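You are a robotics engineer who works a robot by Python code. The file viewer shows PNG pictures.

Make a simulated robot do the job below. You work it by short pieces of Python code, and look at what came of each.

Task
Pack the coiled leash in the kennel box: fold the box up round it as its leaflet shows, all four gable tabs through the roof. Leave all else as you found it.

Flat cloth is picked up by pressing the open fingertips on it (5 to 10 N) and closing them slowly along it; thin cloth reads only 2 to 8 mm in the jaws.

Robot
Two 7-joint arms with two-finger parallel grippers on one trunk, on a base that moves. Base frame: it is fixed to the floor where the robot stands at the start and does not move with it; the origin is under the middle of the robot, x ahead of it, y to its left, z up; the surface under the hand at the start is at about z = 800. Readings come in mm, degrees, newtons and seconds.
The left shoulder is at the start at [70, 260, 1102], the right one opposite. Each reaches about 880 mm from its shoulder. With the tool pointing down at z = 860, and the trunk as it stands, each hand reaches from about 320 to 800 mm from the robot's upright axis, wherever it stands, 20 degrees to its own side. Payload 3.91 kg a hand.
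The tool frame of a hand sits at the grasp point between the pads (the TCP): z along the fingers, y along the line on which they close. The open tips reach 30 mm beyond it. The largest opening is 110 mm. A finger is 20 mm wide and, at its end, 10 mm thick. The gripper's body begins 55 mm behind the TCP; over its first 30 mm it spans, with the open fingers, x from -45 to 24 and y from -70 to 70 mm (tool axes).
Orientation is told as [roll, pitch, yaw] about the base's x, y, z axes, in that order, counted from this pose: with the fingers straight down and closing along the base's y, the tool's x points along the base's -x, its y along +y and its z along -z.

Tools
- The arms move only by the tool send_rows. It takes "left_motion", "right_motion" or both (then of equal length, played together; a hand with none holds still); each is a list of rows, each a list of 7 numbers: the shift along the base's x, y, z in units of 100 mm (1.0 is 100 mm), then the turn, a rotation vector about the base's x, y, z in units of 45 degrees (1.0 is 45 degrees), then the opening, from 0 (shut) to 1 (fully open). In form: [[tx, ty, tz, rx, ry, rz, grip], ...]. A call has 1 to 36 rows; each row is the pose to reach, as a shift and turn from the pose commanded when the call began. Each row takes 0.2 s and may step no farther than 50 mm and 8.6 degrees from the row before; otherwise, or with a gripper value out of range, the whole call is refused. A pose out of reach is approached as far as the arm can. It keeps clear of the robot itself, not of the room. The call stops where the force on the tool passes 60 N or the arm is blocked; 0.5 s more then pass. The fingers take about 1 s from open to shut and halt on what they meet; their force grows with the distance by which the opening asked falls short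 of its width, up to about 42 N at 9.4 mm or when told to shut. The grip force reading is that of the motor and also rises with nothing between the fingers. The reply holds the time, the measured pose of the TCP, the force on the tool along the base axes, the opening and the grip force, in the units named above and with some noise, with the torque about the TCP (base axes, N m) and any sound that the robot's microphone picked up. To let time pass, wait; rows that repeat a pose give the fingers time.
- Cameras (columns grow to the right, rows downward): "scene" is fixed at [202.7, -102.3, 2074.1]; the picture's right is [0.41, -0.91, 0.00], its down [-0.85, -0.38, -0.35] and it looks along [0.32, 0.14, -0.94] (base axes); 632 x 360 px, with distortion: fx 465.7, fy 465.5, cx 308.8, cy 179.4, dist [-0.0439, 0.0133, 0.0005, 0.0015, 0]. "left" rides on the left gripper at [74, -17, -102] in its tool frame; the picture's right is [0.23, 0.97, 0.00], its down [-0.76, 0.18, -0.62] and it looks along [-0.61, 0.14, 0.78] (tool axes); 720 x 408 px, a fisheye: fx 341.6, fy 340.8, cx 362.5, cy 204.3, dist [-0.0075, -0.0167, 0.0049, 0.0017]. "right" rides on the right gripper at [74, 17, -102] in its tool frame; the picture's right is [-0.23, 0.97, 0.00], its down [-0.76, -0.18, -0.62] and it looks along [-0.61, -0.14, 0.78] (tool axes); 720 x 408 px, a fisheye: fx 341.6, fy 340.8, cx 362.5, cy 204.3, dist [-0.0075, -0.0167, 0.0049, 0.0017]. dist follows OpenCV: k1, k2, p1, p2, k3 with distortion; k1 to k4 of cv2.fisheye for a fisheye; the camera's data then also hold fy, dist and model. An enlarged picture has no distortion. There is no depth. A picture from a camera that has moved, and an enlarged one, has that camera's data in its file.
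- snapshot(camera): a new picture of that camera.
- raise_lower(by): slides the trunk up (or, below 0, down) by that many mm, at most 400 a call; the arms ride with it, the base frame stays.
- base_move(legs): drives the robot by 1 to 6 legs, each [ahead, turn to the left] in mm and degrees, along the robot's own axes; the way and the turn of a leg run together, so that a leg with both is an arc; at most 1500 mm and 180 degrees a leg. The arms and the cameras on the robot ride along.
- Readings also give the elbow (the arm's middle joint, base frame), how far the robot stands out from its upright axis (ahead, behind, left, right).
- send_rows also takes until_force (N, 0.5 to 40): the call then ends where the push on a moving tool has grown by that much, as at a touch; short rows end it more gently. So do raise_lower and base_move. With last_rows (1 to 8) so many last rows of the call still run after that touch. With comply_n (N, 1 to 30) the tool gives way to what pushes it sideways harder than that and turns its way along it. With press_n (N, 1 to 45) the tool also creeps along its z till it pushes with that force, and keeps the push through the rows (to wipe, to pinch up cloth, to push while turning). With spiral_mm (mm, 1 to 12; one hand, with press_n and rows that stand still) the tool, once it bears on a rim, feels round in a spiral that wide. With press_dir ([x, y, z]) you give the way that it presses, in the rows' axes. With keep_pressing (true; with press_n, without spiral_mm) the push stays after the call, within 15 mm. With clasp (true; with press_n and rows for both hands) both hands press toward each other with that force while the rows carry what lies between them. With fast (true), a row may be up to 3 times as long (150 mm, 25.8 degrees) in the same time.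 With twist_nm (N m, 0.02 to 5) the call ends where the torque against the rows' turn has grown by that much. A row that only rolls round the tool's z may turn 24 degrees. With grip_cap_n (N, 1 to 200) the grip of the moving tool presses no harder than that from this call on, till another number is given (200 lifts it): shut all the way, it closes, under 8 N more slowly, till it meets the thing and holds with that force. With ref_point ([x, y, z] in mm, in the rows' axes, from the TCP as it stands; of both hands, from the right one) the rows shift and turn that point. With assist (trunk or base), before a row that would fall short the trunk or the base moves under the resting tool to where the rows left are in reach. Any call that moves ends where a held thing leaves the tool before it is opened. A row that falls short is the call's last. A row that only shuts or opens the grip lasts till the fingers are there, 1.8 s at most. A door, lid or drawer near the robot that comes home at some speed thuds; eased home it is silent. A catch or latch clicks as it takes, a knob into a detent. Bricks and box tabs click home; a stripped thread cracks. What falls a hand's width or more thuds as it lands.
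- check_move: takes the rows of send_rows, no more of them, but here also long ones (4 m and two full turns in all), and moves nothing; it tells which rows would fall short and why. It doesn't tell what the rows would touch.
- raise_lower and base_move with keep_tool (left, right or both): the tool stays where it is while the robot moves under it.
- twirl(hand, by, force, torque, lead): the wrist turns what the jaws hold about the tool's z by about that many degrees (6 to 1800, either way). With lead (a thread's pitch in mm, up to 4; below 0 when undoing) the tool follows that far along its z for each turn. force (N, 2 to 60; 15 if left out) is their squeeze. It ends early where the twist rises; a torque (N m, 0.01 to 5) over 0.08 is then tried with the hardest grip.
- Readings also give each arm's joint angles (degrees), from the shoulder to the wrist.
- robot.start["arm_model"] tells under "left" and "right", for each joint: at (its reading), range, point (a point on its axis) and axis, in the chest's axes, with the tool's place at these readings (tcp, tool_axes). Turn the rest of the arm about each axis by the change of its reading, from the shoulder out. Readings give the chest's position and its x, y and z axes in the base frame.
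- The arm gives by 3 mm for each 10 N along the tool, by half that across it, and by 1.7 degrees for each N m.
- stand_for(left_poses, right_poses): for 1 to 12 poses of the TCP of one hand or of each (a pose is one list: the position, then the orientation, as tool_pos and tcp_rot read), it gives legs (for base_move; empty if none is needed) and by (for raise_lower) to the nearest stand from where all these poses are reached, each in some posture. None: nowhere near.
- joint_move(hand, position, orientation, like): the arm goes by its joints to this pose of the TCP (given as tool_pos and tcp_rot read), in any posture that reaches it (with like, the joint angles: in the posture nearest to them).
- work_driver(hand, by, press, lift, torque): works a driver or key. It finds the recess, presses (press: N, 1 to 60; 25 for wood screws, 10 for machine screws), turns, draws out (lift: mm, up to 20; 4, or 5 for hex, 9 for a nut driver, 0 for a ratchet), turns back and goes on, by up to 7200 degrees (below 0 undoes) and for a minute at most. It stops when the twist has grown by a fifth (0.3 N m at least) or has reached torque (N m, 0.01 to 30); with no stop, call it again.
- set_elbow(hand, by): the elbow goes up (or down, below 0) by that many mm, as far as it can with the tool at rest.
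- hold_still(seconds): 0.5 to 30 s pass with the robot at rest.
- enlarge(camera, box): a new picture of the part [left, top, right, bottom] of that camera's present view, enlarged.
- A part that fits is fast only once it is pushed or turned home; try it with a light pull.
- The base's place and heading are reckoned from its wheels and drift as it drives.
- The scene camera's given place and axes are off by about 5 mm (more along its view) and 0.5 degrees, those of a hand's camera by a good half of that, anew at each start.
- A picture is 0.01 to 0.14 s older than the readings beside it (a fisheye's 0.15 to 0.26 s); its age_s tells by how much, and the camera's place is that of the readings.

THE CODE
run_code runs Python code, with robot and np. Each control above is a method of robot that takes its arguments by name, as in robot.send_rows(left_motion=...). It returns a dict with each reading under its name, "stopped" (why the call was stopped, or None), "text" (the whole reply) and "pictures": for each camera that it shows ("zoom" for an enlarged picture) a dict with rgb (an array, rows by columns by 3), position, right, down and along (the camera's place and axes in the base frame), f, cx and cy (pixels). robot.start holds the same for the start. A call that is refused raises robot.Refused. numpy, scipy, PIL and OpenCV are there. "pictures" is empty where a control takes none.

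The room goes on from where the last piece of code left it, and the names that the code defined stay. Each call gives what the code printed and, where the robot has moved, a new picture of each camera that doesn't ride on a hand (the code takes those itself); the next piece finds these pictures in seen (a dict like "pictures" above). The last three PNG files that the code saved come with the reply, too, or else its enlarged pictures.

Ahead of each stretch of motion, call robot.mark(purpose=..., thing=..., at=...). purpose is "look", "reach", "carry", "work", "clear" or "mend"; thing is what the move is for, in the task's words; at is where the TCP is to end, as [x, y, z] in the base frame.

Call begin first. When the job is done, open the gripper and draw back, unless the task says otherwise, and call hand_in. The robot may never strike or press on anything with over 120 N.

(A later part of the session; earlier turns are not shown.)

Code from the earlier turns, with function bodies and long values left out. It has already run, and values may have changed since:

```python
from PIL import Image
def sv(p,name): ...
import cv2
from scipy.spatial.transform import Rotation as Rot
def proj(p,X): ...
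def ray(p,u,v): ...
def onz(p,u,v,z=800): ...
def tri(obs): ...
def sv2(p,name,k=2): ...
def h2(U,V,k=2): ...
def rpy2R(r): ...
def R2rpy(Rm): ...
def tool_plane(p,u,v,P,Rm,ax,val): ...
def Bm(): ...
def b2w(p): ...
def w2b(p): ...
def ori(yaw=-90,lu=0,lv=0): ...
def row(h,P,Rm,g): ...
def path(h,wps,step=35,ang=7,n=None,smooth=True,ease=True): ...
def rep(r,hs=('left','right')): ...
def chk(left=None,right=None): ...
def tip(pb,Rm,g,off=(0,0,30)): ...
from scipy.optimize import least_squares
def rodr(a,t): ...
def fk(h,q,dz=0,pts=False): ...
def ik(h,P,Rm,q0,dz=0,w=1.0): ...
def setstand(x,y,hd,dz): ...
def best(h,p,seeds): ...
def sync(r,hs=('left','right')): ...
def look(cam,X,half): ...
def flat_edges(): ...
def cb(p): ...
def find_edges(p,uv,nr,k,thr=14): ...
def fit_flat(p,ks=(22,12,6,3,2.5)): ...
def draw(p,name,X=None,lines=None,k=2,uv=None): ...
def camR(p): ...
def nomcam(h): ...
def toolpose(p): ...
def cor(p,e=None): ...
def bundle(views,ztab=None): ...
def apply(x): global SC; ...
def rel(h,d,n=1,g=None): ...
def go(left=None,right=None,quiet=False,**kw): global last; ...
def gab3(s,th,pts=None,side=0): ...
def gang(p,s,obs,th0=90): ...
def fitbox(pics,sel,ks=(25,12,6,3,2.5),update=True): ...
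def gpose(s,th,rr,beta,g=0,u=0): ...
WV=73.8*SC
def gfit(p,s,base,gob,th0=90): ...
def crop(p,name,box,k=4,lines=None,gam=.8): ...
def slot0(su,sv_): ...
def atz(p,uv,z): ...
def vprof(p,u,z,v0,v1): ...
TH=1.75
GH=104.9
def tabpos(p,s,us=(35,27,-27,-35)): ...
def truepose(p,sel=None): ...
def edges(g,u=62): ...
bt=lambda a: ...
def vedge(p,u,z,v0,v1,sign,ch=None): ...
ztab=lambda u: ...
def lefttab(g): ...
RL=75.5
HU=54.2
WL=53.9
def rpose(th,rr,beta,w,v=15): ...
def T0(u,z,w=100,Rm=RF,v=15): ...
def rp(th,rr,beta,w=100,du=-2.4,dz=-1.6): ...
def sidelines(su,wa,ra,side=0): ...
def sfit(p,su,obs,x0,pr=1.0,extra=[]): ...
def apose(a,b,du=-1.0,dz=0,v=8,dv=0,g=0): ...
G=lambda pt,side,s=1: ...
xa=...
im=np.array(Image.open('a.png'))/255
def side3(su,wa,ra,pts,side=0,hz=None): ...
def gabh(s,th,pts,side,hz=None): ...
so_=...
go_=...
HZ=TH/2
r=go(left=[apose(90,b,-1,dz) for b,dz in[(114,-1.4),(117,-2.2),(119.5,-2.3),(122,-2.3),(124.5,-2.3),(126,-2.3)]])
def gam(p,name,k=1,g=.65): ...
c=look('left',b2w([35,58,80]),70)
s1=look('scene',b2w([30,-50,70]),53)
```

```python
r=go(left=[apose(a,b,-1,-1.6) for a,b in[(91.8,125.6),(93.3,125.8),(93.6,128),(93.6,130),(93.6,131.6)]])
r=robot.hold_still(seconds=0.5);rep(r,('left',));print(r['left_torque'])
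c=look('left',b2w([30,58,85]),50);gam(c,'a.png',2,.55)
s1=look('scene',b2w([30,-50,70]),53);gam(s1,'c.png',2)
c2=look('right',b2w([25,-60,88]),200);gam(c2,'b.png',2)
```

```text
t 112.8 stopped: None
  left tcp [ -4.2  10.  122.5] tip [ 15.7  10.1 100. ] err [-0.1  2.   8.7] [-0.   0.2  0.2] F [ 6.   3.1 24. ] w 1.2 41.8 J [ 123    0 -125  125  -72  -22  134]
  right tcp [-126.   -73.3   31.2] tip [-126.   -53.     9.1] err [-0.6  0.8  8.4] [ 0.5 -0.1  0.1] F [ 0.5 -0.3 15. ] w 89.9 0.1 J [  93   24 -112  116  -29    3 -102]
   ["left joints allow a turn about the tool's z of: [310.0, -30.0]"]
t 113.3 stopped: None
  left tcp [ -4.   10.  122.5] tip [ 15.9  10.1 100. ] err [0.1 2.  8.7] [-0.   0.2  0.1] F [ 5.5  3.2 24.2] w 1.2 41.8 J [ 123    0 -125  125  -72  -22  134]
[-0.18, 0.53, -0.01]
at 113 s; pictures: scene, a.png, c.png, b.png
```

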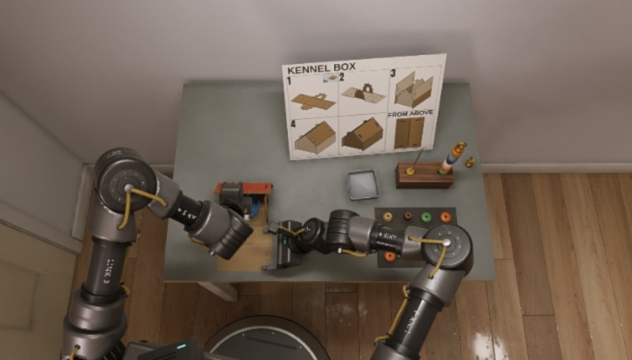

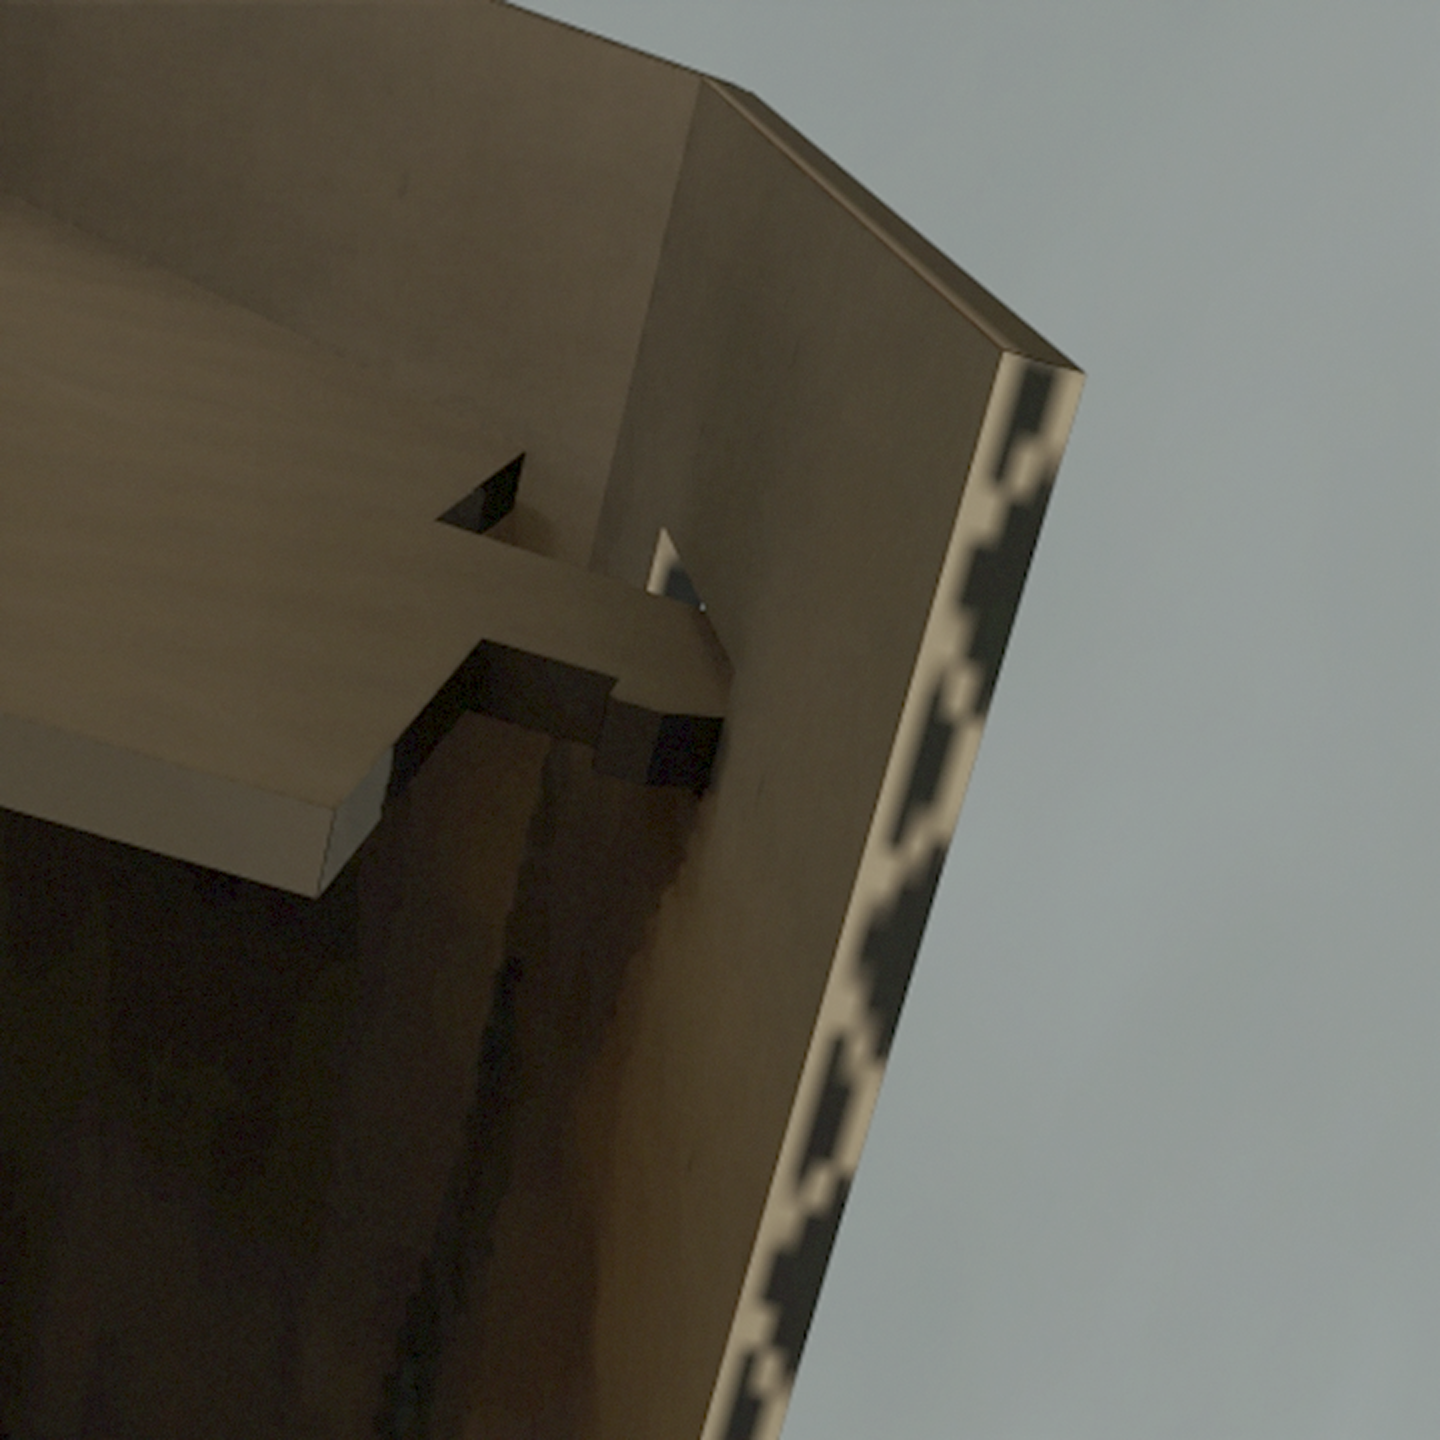

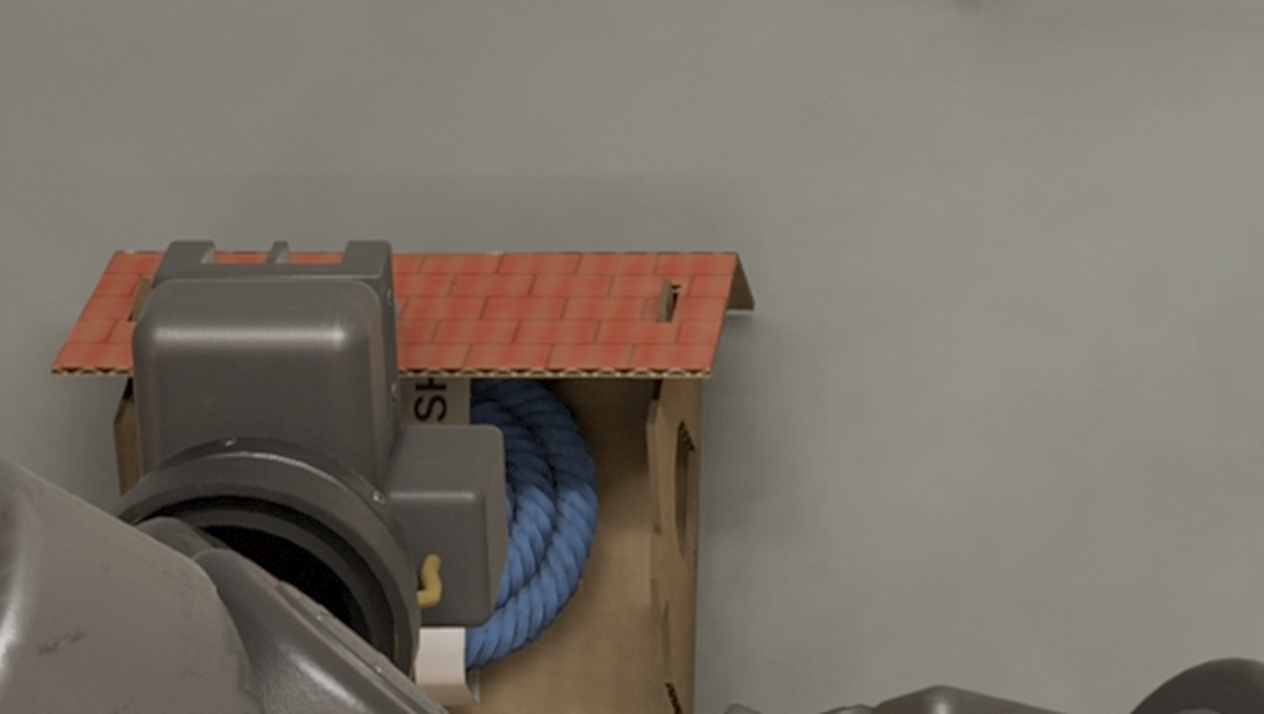

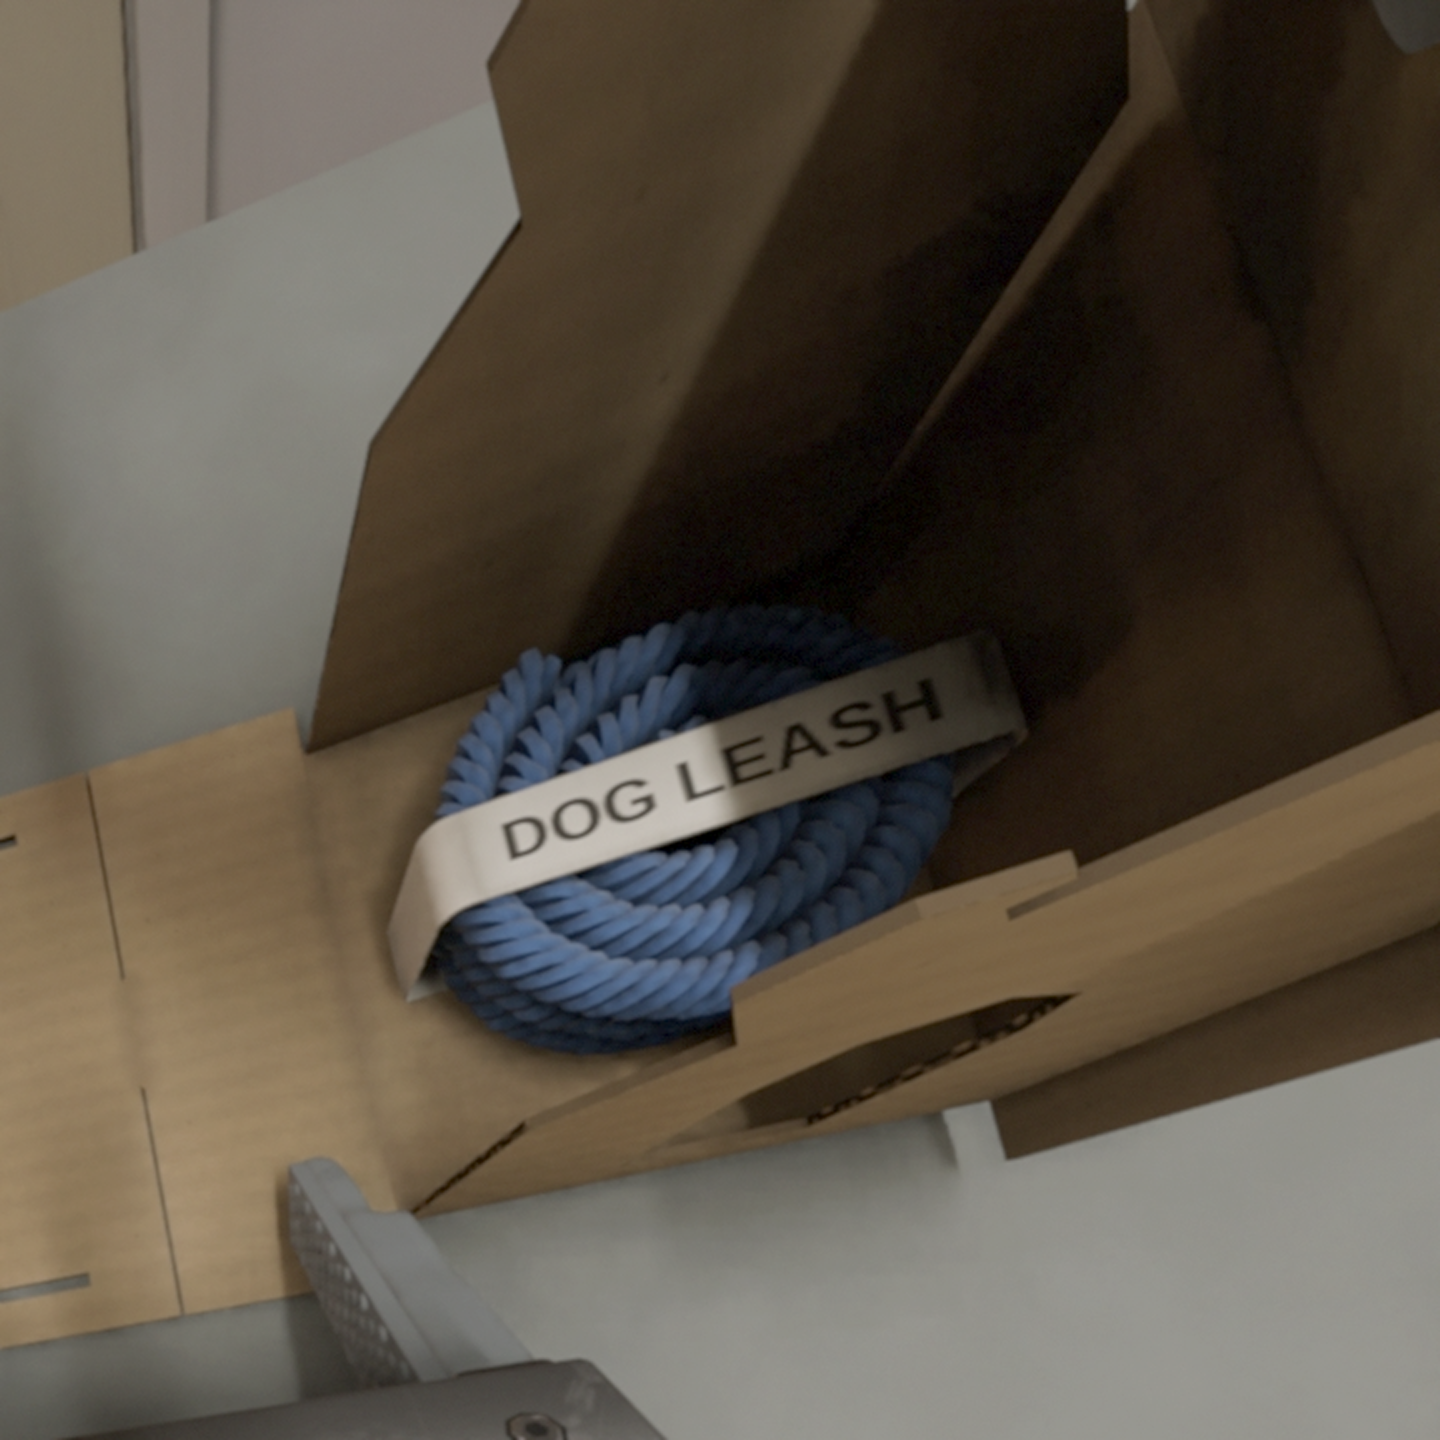

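```python
def fullfit(c,so_,go_,x0=[92,35,0,0,0,0,90],su=1,s=1):
    def f(x):
        X=np.array([side3(su,x[0],x[1],[o[0]],o[1])[0] for o in so_]+[gabh(s,x[6],o[0],o[1])[0] for o in go_])
        X=Rot.from_euler('y',-x[5],degrees=True).apply(X+[HU,0,0])-[HU,0,0]
        return np.r_[(proj(cor(c),b2w(X+x[2:5]))-np.array([o[-1] for o in so_+go_],float)).ravel(),x[2:5]*1.5]
    so=least_squares(f,x0);print('wall,roof,shift3,tilt,gable',so.x.round(2),round(so.cost,1),so.fun.round(1));return so.x
x=fullfit(c,[((0,WL,WV),1,h2(703,78)),((1,RL,WV),1,h2(1003,350)),((1,RL,WV),-1,h2(1085,373)),((1,21.1,61.7),1,h2(665,527)),((1,46.7,61.7),1,h2(734,668))],
 [((0,GH),-1,h2(334,808)),((0,GH),1,h2(318,897)),((48.2,52),-1,h2(525,452)),((20.6,84.9),-1,h2(483,638)),((31.7,68.2),-1,h2(436,520)),((23.6,87.6),-1,h2(618,679)),((21.2,89.7),-1,h2(608,699)),((22.8,91.1),-1,h2(662,714))])
print('slot end',side3(1,x[0],x[1],[(1,46.7,60)],1))
print([atz(s1,h2(*uv),z).round(1) for uv,z in[((753,309),1),((753,309),6),((737,252),60),((710,377),120)]])
```

```text
wall,roof,shift3,tilt,gable [92.11 33.23  0.09  0.16 -0.65  4.51 90.38] 49.1 [ 0.7 -0.3  1.8 -0.2 -1.7 -1.2 -1.4 -0.   0.7  1.6 -0.5  1.4 -0.6 -4.3 -2.7 -1.2  1.3  2.7  1.2  1.7 -0.2  1.3 -3.6 -1.4  4.7  1.1  0.1  0.2 -1. ]
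slot end [[24.49290869 60.         92.32836599]]
[array([ 56.9, -72.1,   1. ]), array([ 55.1, -72.5,   6. ]), array([ 50. , -72.7,  60. ]), array([ -1.8, -72.7, 120. ])]
at 113 s; pictures: none, as the robot has not moved
```

```python
robot.mark(purpose='mend',thing='far wall and roof of the kennel box',at=list(apose(94.5,124)[0]))
r=go(left=[apose(a,b,-1,-2.2) for a,b in[(93.6,128),(93.6,125),(94,123.3),(94.4,123.2)]])
r=robot.hold_still(seconds=0.5);rep(r,('left',));print(r['left_torque'])
c=look('left',b2w([30,58,85]),50);gam(c,'a.png',2,.55)
c2=look('right',b2w([25,-60,88]),200);gam(c2,'b.png',1)
```

```text
t 114.2 stopped: None
  left tcp [  5.5   8.6 120.2] tip [22.   8.7 95.2] err [ 0.9  0.6 -0.2] [ 0.2 -0.2  0. ] F [ 1.6  1.4 -0.1] w 0.8 41.9 J [ 122    5 -122  120  -68  -14  122]
  right tcp [-126.   -73.3   31.3] tip [-126.   -53.1    9.1] err [-0.6  0.8  8.5] [ 0.4 -0.   0.2] F [-0.6 -0.1 14.6] w 89.9 0.1 J [  93   24 -112  116  -29    2 -102]
   ["left joints allow a turn about the tool's z of: [300.0, -50.0]"]
t 114.7 stopped: None
  left tcp [  5.7   8.6 120.3] tip [22.2  8.6 95.3] err [ 1.1  0.6 -0.1] [ 0.1 -0.3  0. ] F [ 1.6  0.6 -1.1] w 0.8 42.4 J [ 122    5 -122  120  -68  -14  122]
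[0.04, -0.02, 0.01]
at 115 s; pictures: scene, a.png, b.png
```

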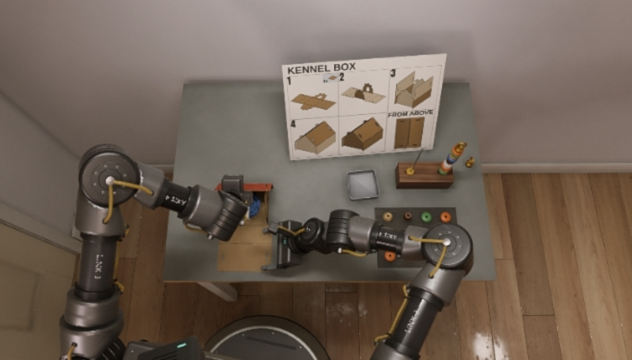

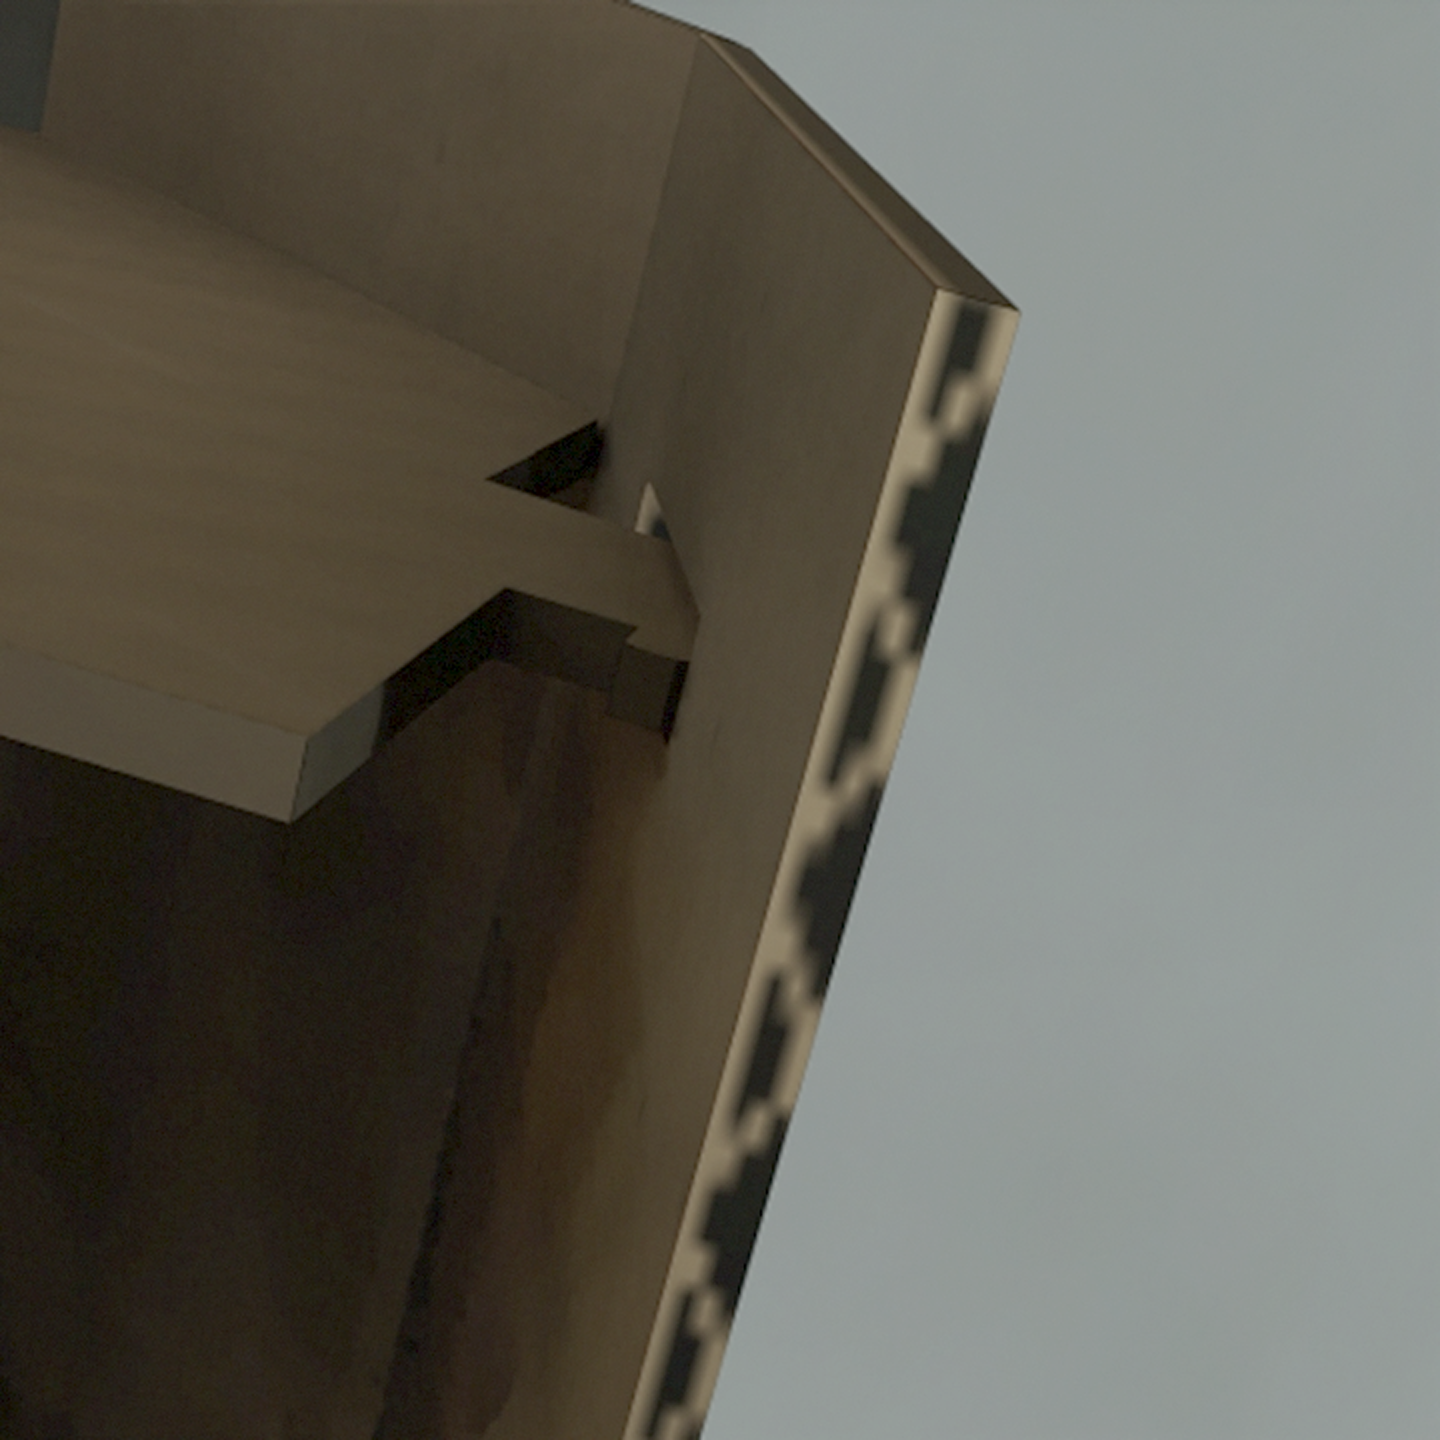

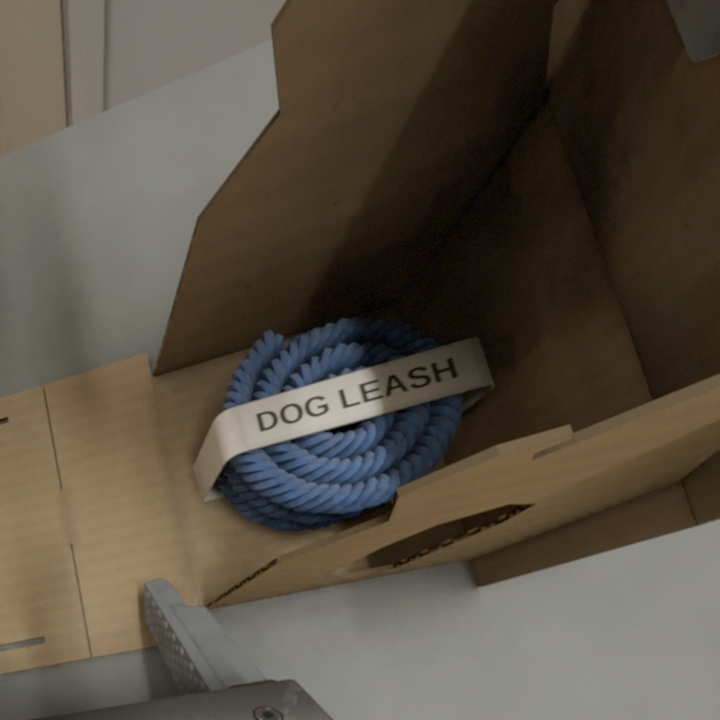

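```python
x=fullfit(c,[((0,WL,WV),1,h2(703,35)),((1,RL,WV),1,h2(938,288)),((1,RL,WV),-1,h2(1021,311)),((1,21.1,61.7),1,h2(649,482))],
 [((0,GH),-1,h2(307,738)),((0,GH),1,h2(291,823)),((48.2,52),-1,h2(598,420)),((20.6,84.9),-1,h2(506,587)),((31.7,68.2),-1,h2(486,480)),((23.6,87.6),-1,h2(638,626)),((21.2,89.7),-1,h2(624,643))])
print('slot end',side3(1,x[0],x[1],[(1,46.7,60)],1))
robot.mark(purpose='work',thing='far wall and roof of the kennel box',at=list(apose(90,135)[0]))
r=go(left=[apose(a,b,-1,-2.4) for a,b in[(94.6,124.5),(94.6,126)]]);print(r['left_torque'])
if np.linalg.norm(r['left_ft_force'])<4.5:
    r=go(left=[apose(a,b,-1,-2.4) for a,b in[(94.6,128),(94.4,130.3)]]);print(r['left_torque'])
r=robot.hold_still(seconds=0.5)
c=look('left',b2w([25,58,88]),50);gam(c,'a.png',2,.55)
s1=look('scene',b2w([30,-50,70]),53);gam(s1,'c.png',2)
```

```text
wall,roof,shift3,tilt,gable [95.81 27.9  -0.45  0.4   1.22 -0.07 90.24] 39.9 [-0.1  0.8  2.  -1.1 -1.1 -1.8 -0.8  1.8 -0.1 -0.9 -0.2 -4.5 -2.8  0.8  1.8  2.8  1.2  2.2  1.4  2.6 -2.3  0.3 -0.7  0.6  1.8]
slot end [[22.09686501 60.         92.85968006]]
t 115.3 stopped: None
  left tcp [  1.3   8.  120.8] tip [18.8  8.  96.5] err [0.1 0.  2.9] [-0.   0.2  0. ] F [1.3 0.5 7.2] w 0.8 41.8 J [ 122    4 -123  122  -69  -17  126]
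  right tcp [-126.   -73.3   31.2] tip [-126.   -53.1    9. ] err [-0.6  0.8  8.4] [ 0.4 -0.   0.2] F [-1.5  0.1 15.9] w 89.9 0.2 J [  93   24 -112  116  -29    2 -102]
   ["left joints allow a turn about the tool's z of: [300.0, -40.0]"]
[-0.09, 0.2, -0.02]
at 116 s; pictures: scene, a.png, c.png
```

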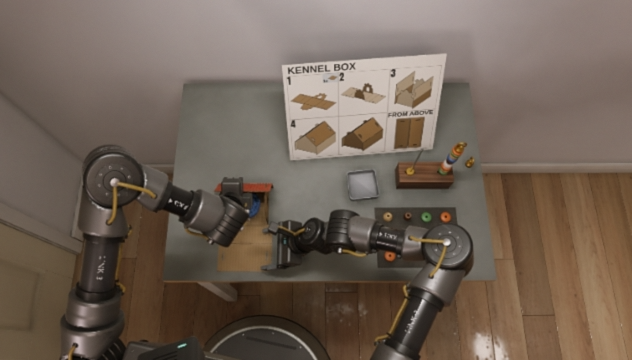

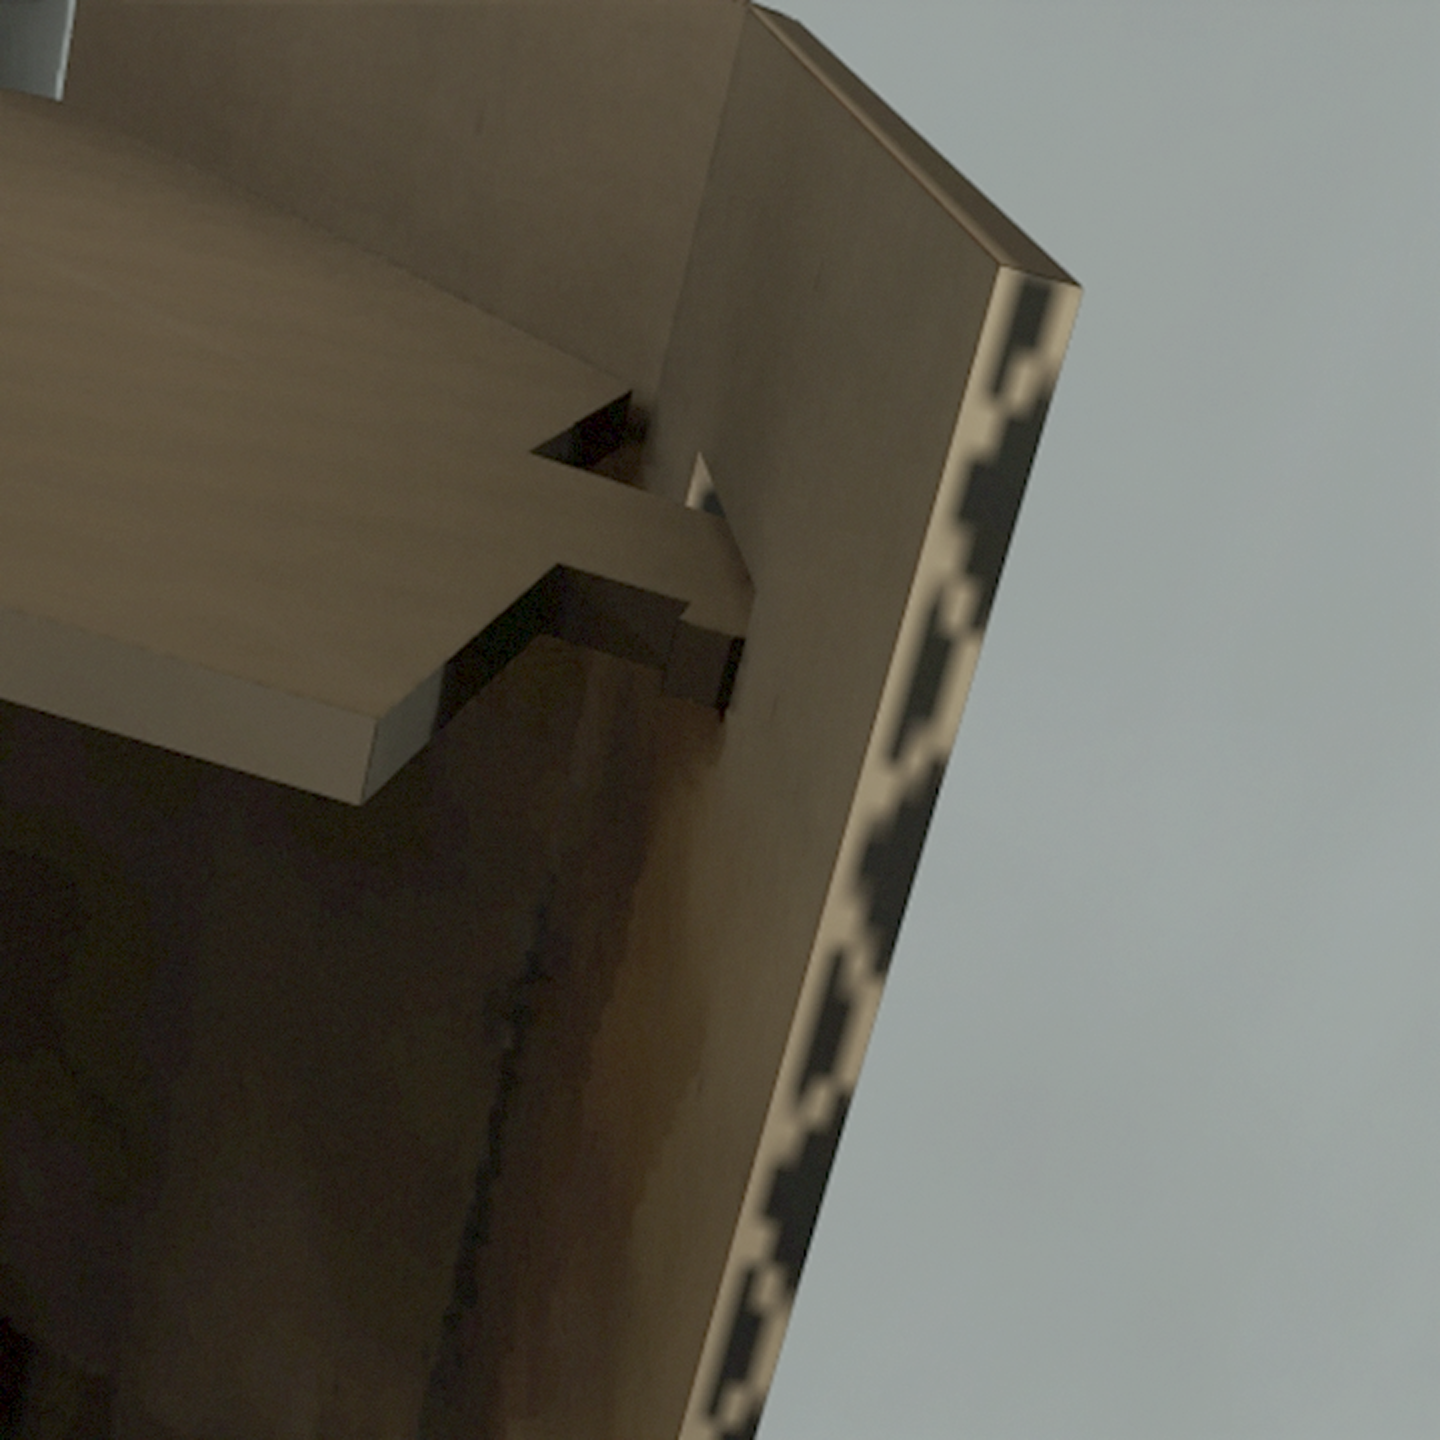

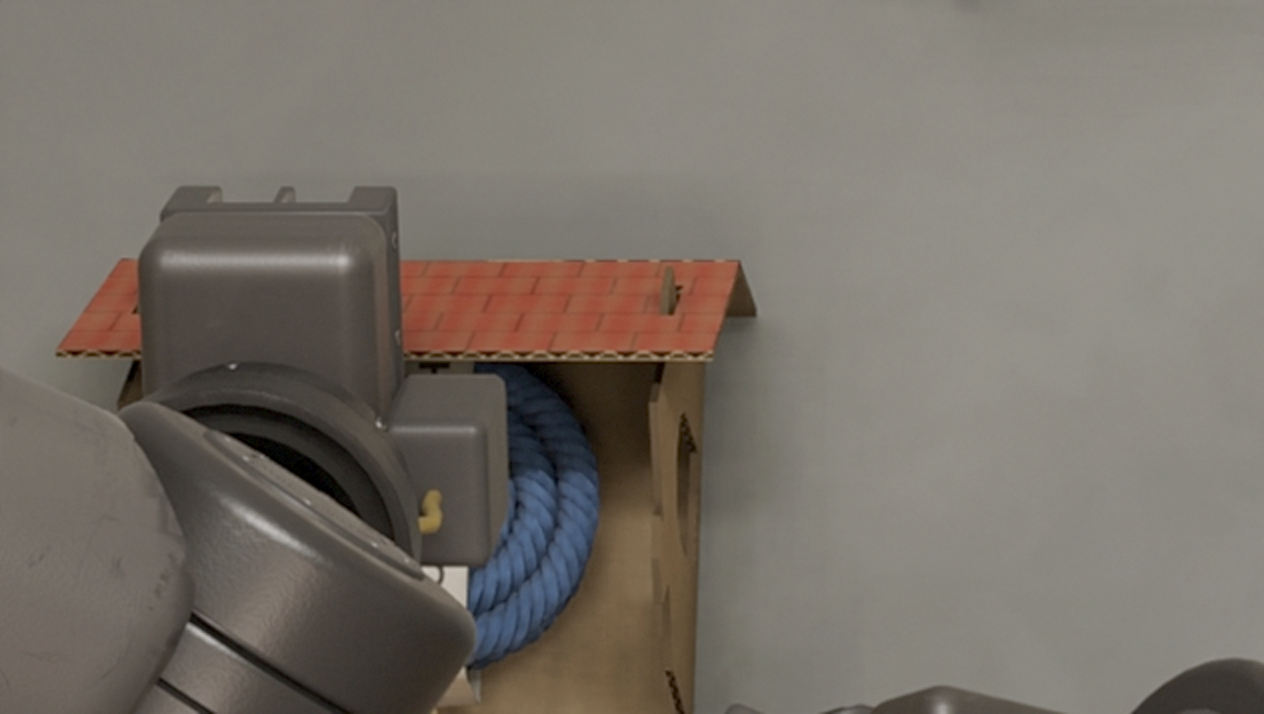

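```python
r=go(left=[apose(a,b,-1,dz) for a,b,dz in[(95.5,123.8,-2.6),(97.2,122.8,-3.0),(97.6,122.8,-3.2)]]);print(np.array(r['left_torque'])@Bm())
r=robot.hold_still(seconds=0.5)
c=look('left',b2w([28,58,85]),32);gam(c,'a.png',2,.5)
c2=look('right',b2w([50,60,50]),20);gam(c2,'b.png',1,.5)
```

```text
t 116.5 stopped: None
  left tcp [  2.5   9.9 119.7] tip [19.1  9.9 94.7] err [0.4 1.9 0.3] [ 0.  -0.8  0. ] F [2.8 0.8 1.5] w 0.8 41.7 J [ 122    5 -122  120  -68  -14  123]
  right tcp [-126.   -73.3   31.2] tip [-126.   -53.1    9. ] err [-0.6  0.8  8.4] [ 0.4 -0.   0.1] F [-2.1 -0.  15.4] w 89.9 0.1 J [  93   24 -112  116  -29    2 -102]
   ["left joints allow a turn about the tool's z of: [300.0, -50.0]"]
[ 0.04966985 -0.32913964 -0.01      ]
at 117 s; pictures: scene, a.png, b.png
```

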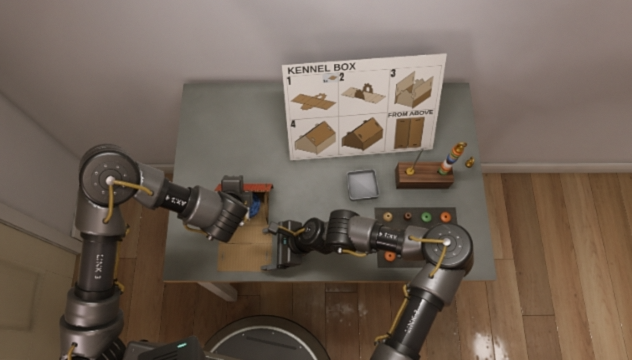

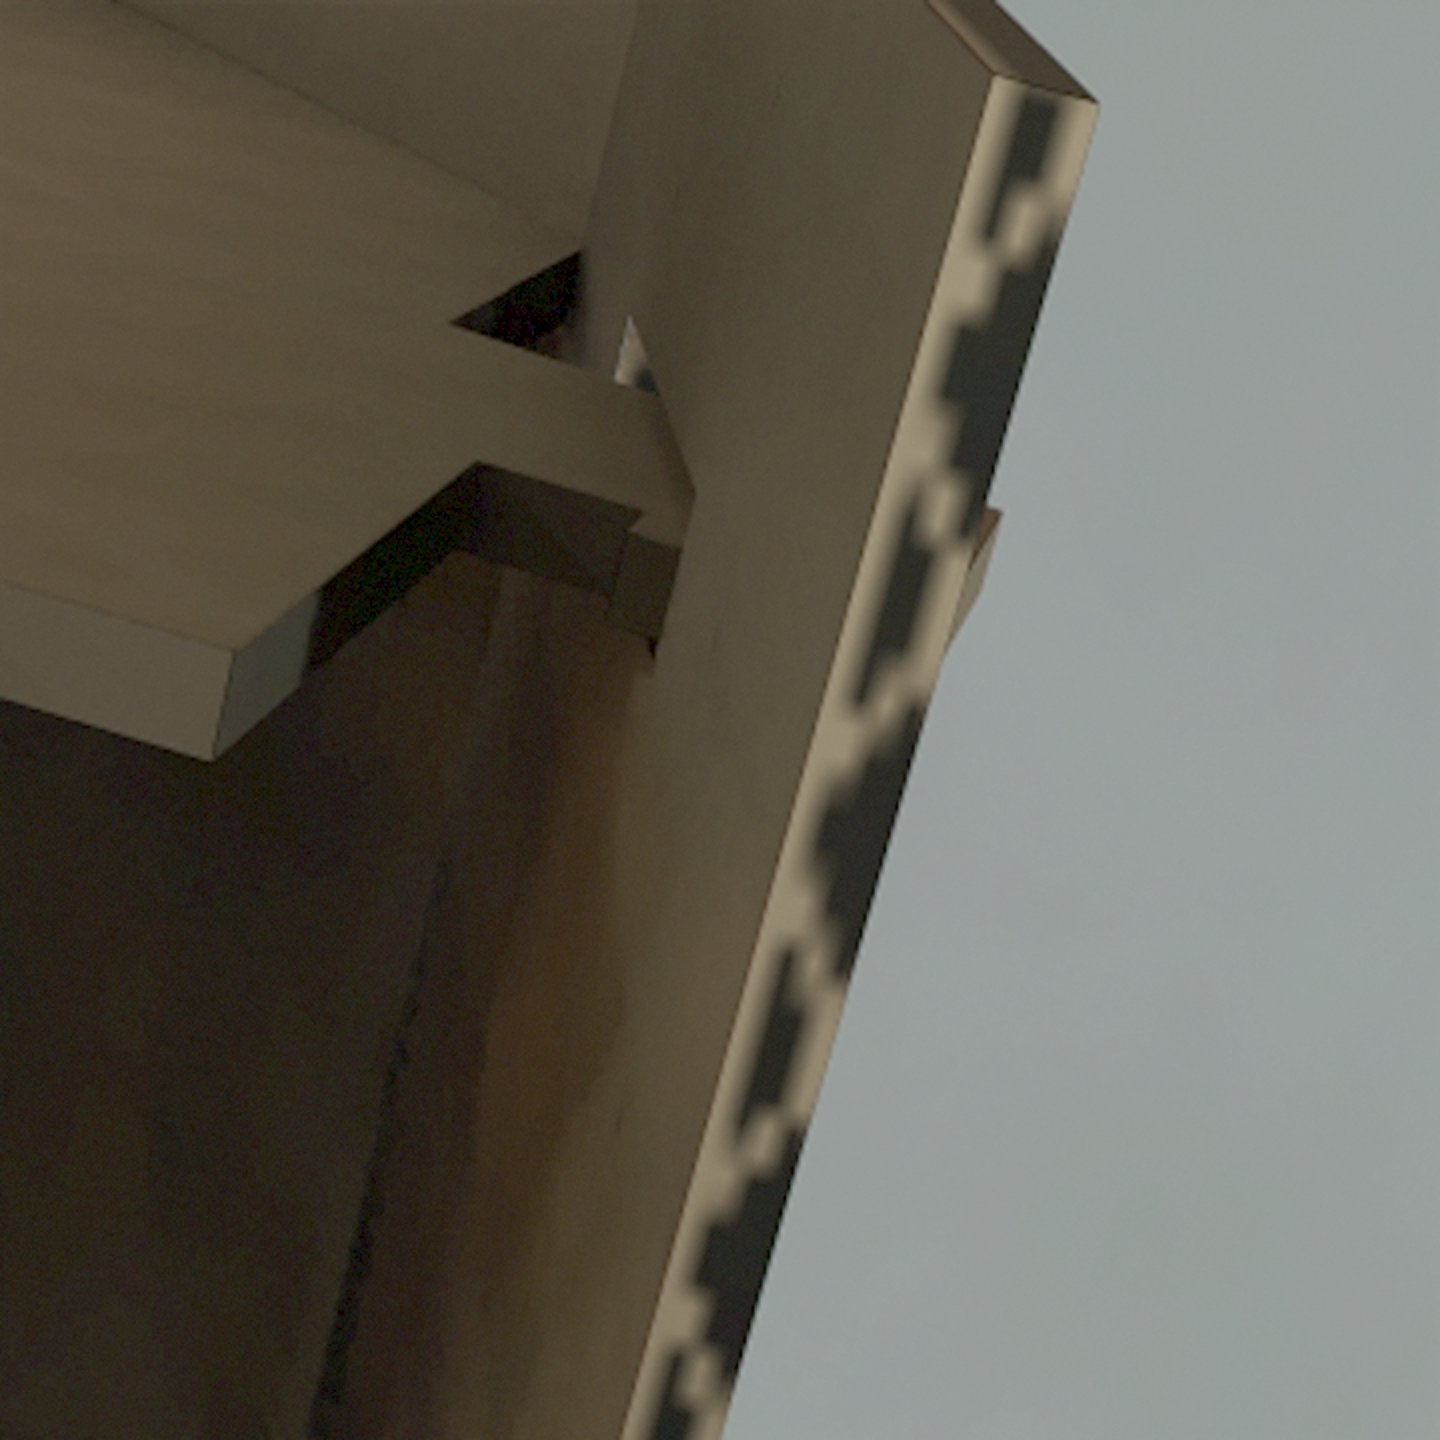

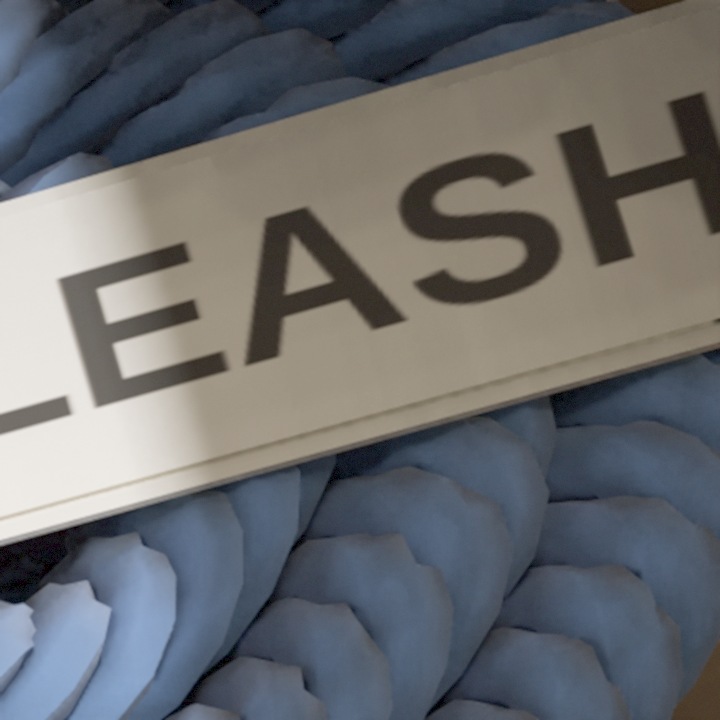

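```python
r=go(left=[apose(a,b,-1,dz) for a,b,dz in[(98,124,-3.5),(98,125.5,-3.6)]]);tq=np.array(r['left_torque'])@Bm();print(tq)
if r['left_ft_force'][2]<7:
    r=go(left=[apose(a,b,-1,dz) for a,b,dz in[(98,127,-3.6),(97.8,128.3,-3.5)]]);print(np.array(r['left_torque'])@Bm())
r=robot.hold_still(seconds=0.5)
c=look('left',b2w([28,58,85]),32);gam(c,'a.png',2,.5)
s1=look('scene',b2w([30,-50,70]),53);gam(s1,'c.png',2)
```

```text
t 117.7 stopped: None
  left tcp [  1.    7.9 117.3] tip [18.8  7.9 93.1] err [ 2.5 -0.1  0.5] [ 0.  -0.8  0. ] F [4.4 2.5 3.1] w 0.8 42.3 J [ 122    3 -123  122  -69  -18  127]
  right tcp [-126.   -73.3   31.2] tip [-126.   -53.1    9. ] err [-0.6  0.8  8.4] [ 0.4 -0.   0.1] F [-3.4 -0.5 15.8] w 89.9 0.1 J [  93   24 -112  116  -29    2 -102]
   ["left joints allow a turn about the tool's z of: [300.0, -40.0]"]
[-0.00855673 -0.43454204 -0.08      ]
t 118.5 stopped: None
  left tcp [ -1.9   8.6 115. ] tip [17.   8.6 91.7] err [2.6 0.6 0.5] [ 0.  -0.8  0. ] F [5.9 3.3 3.3] w 0.8 42.3 J [ 122    1 -124  124  -71  -20  131]
  right tcp [-126.   -73.3   31.2] tip [-126.   -53.1    9. ] err [-0.6  0.8  8.4] [ 0.4 -0.   0.1] F [-1.5 -1.  15.2] w 89.9 0.0 J [  93   24 -112  116  -29    2 -102]
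   ["left joints allow a turn about the tool's z of: [300.0, -40.0]"]
[-0.01674041 -0.45279108 -0.1       ]
at 119 s; pictures: scene, a.png, c.png
```

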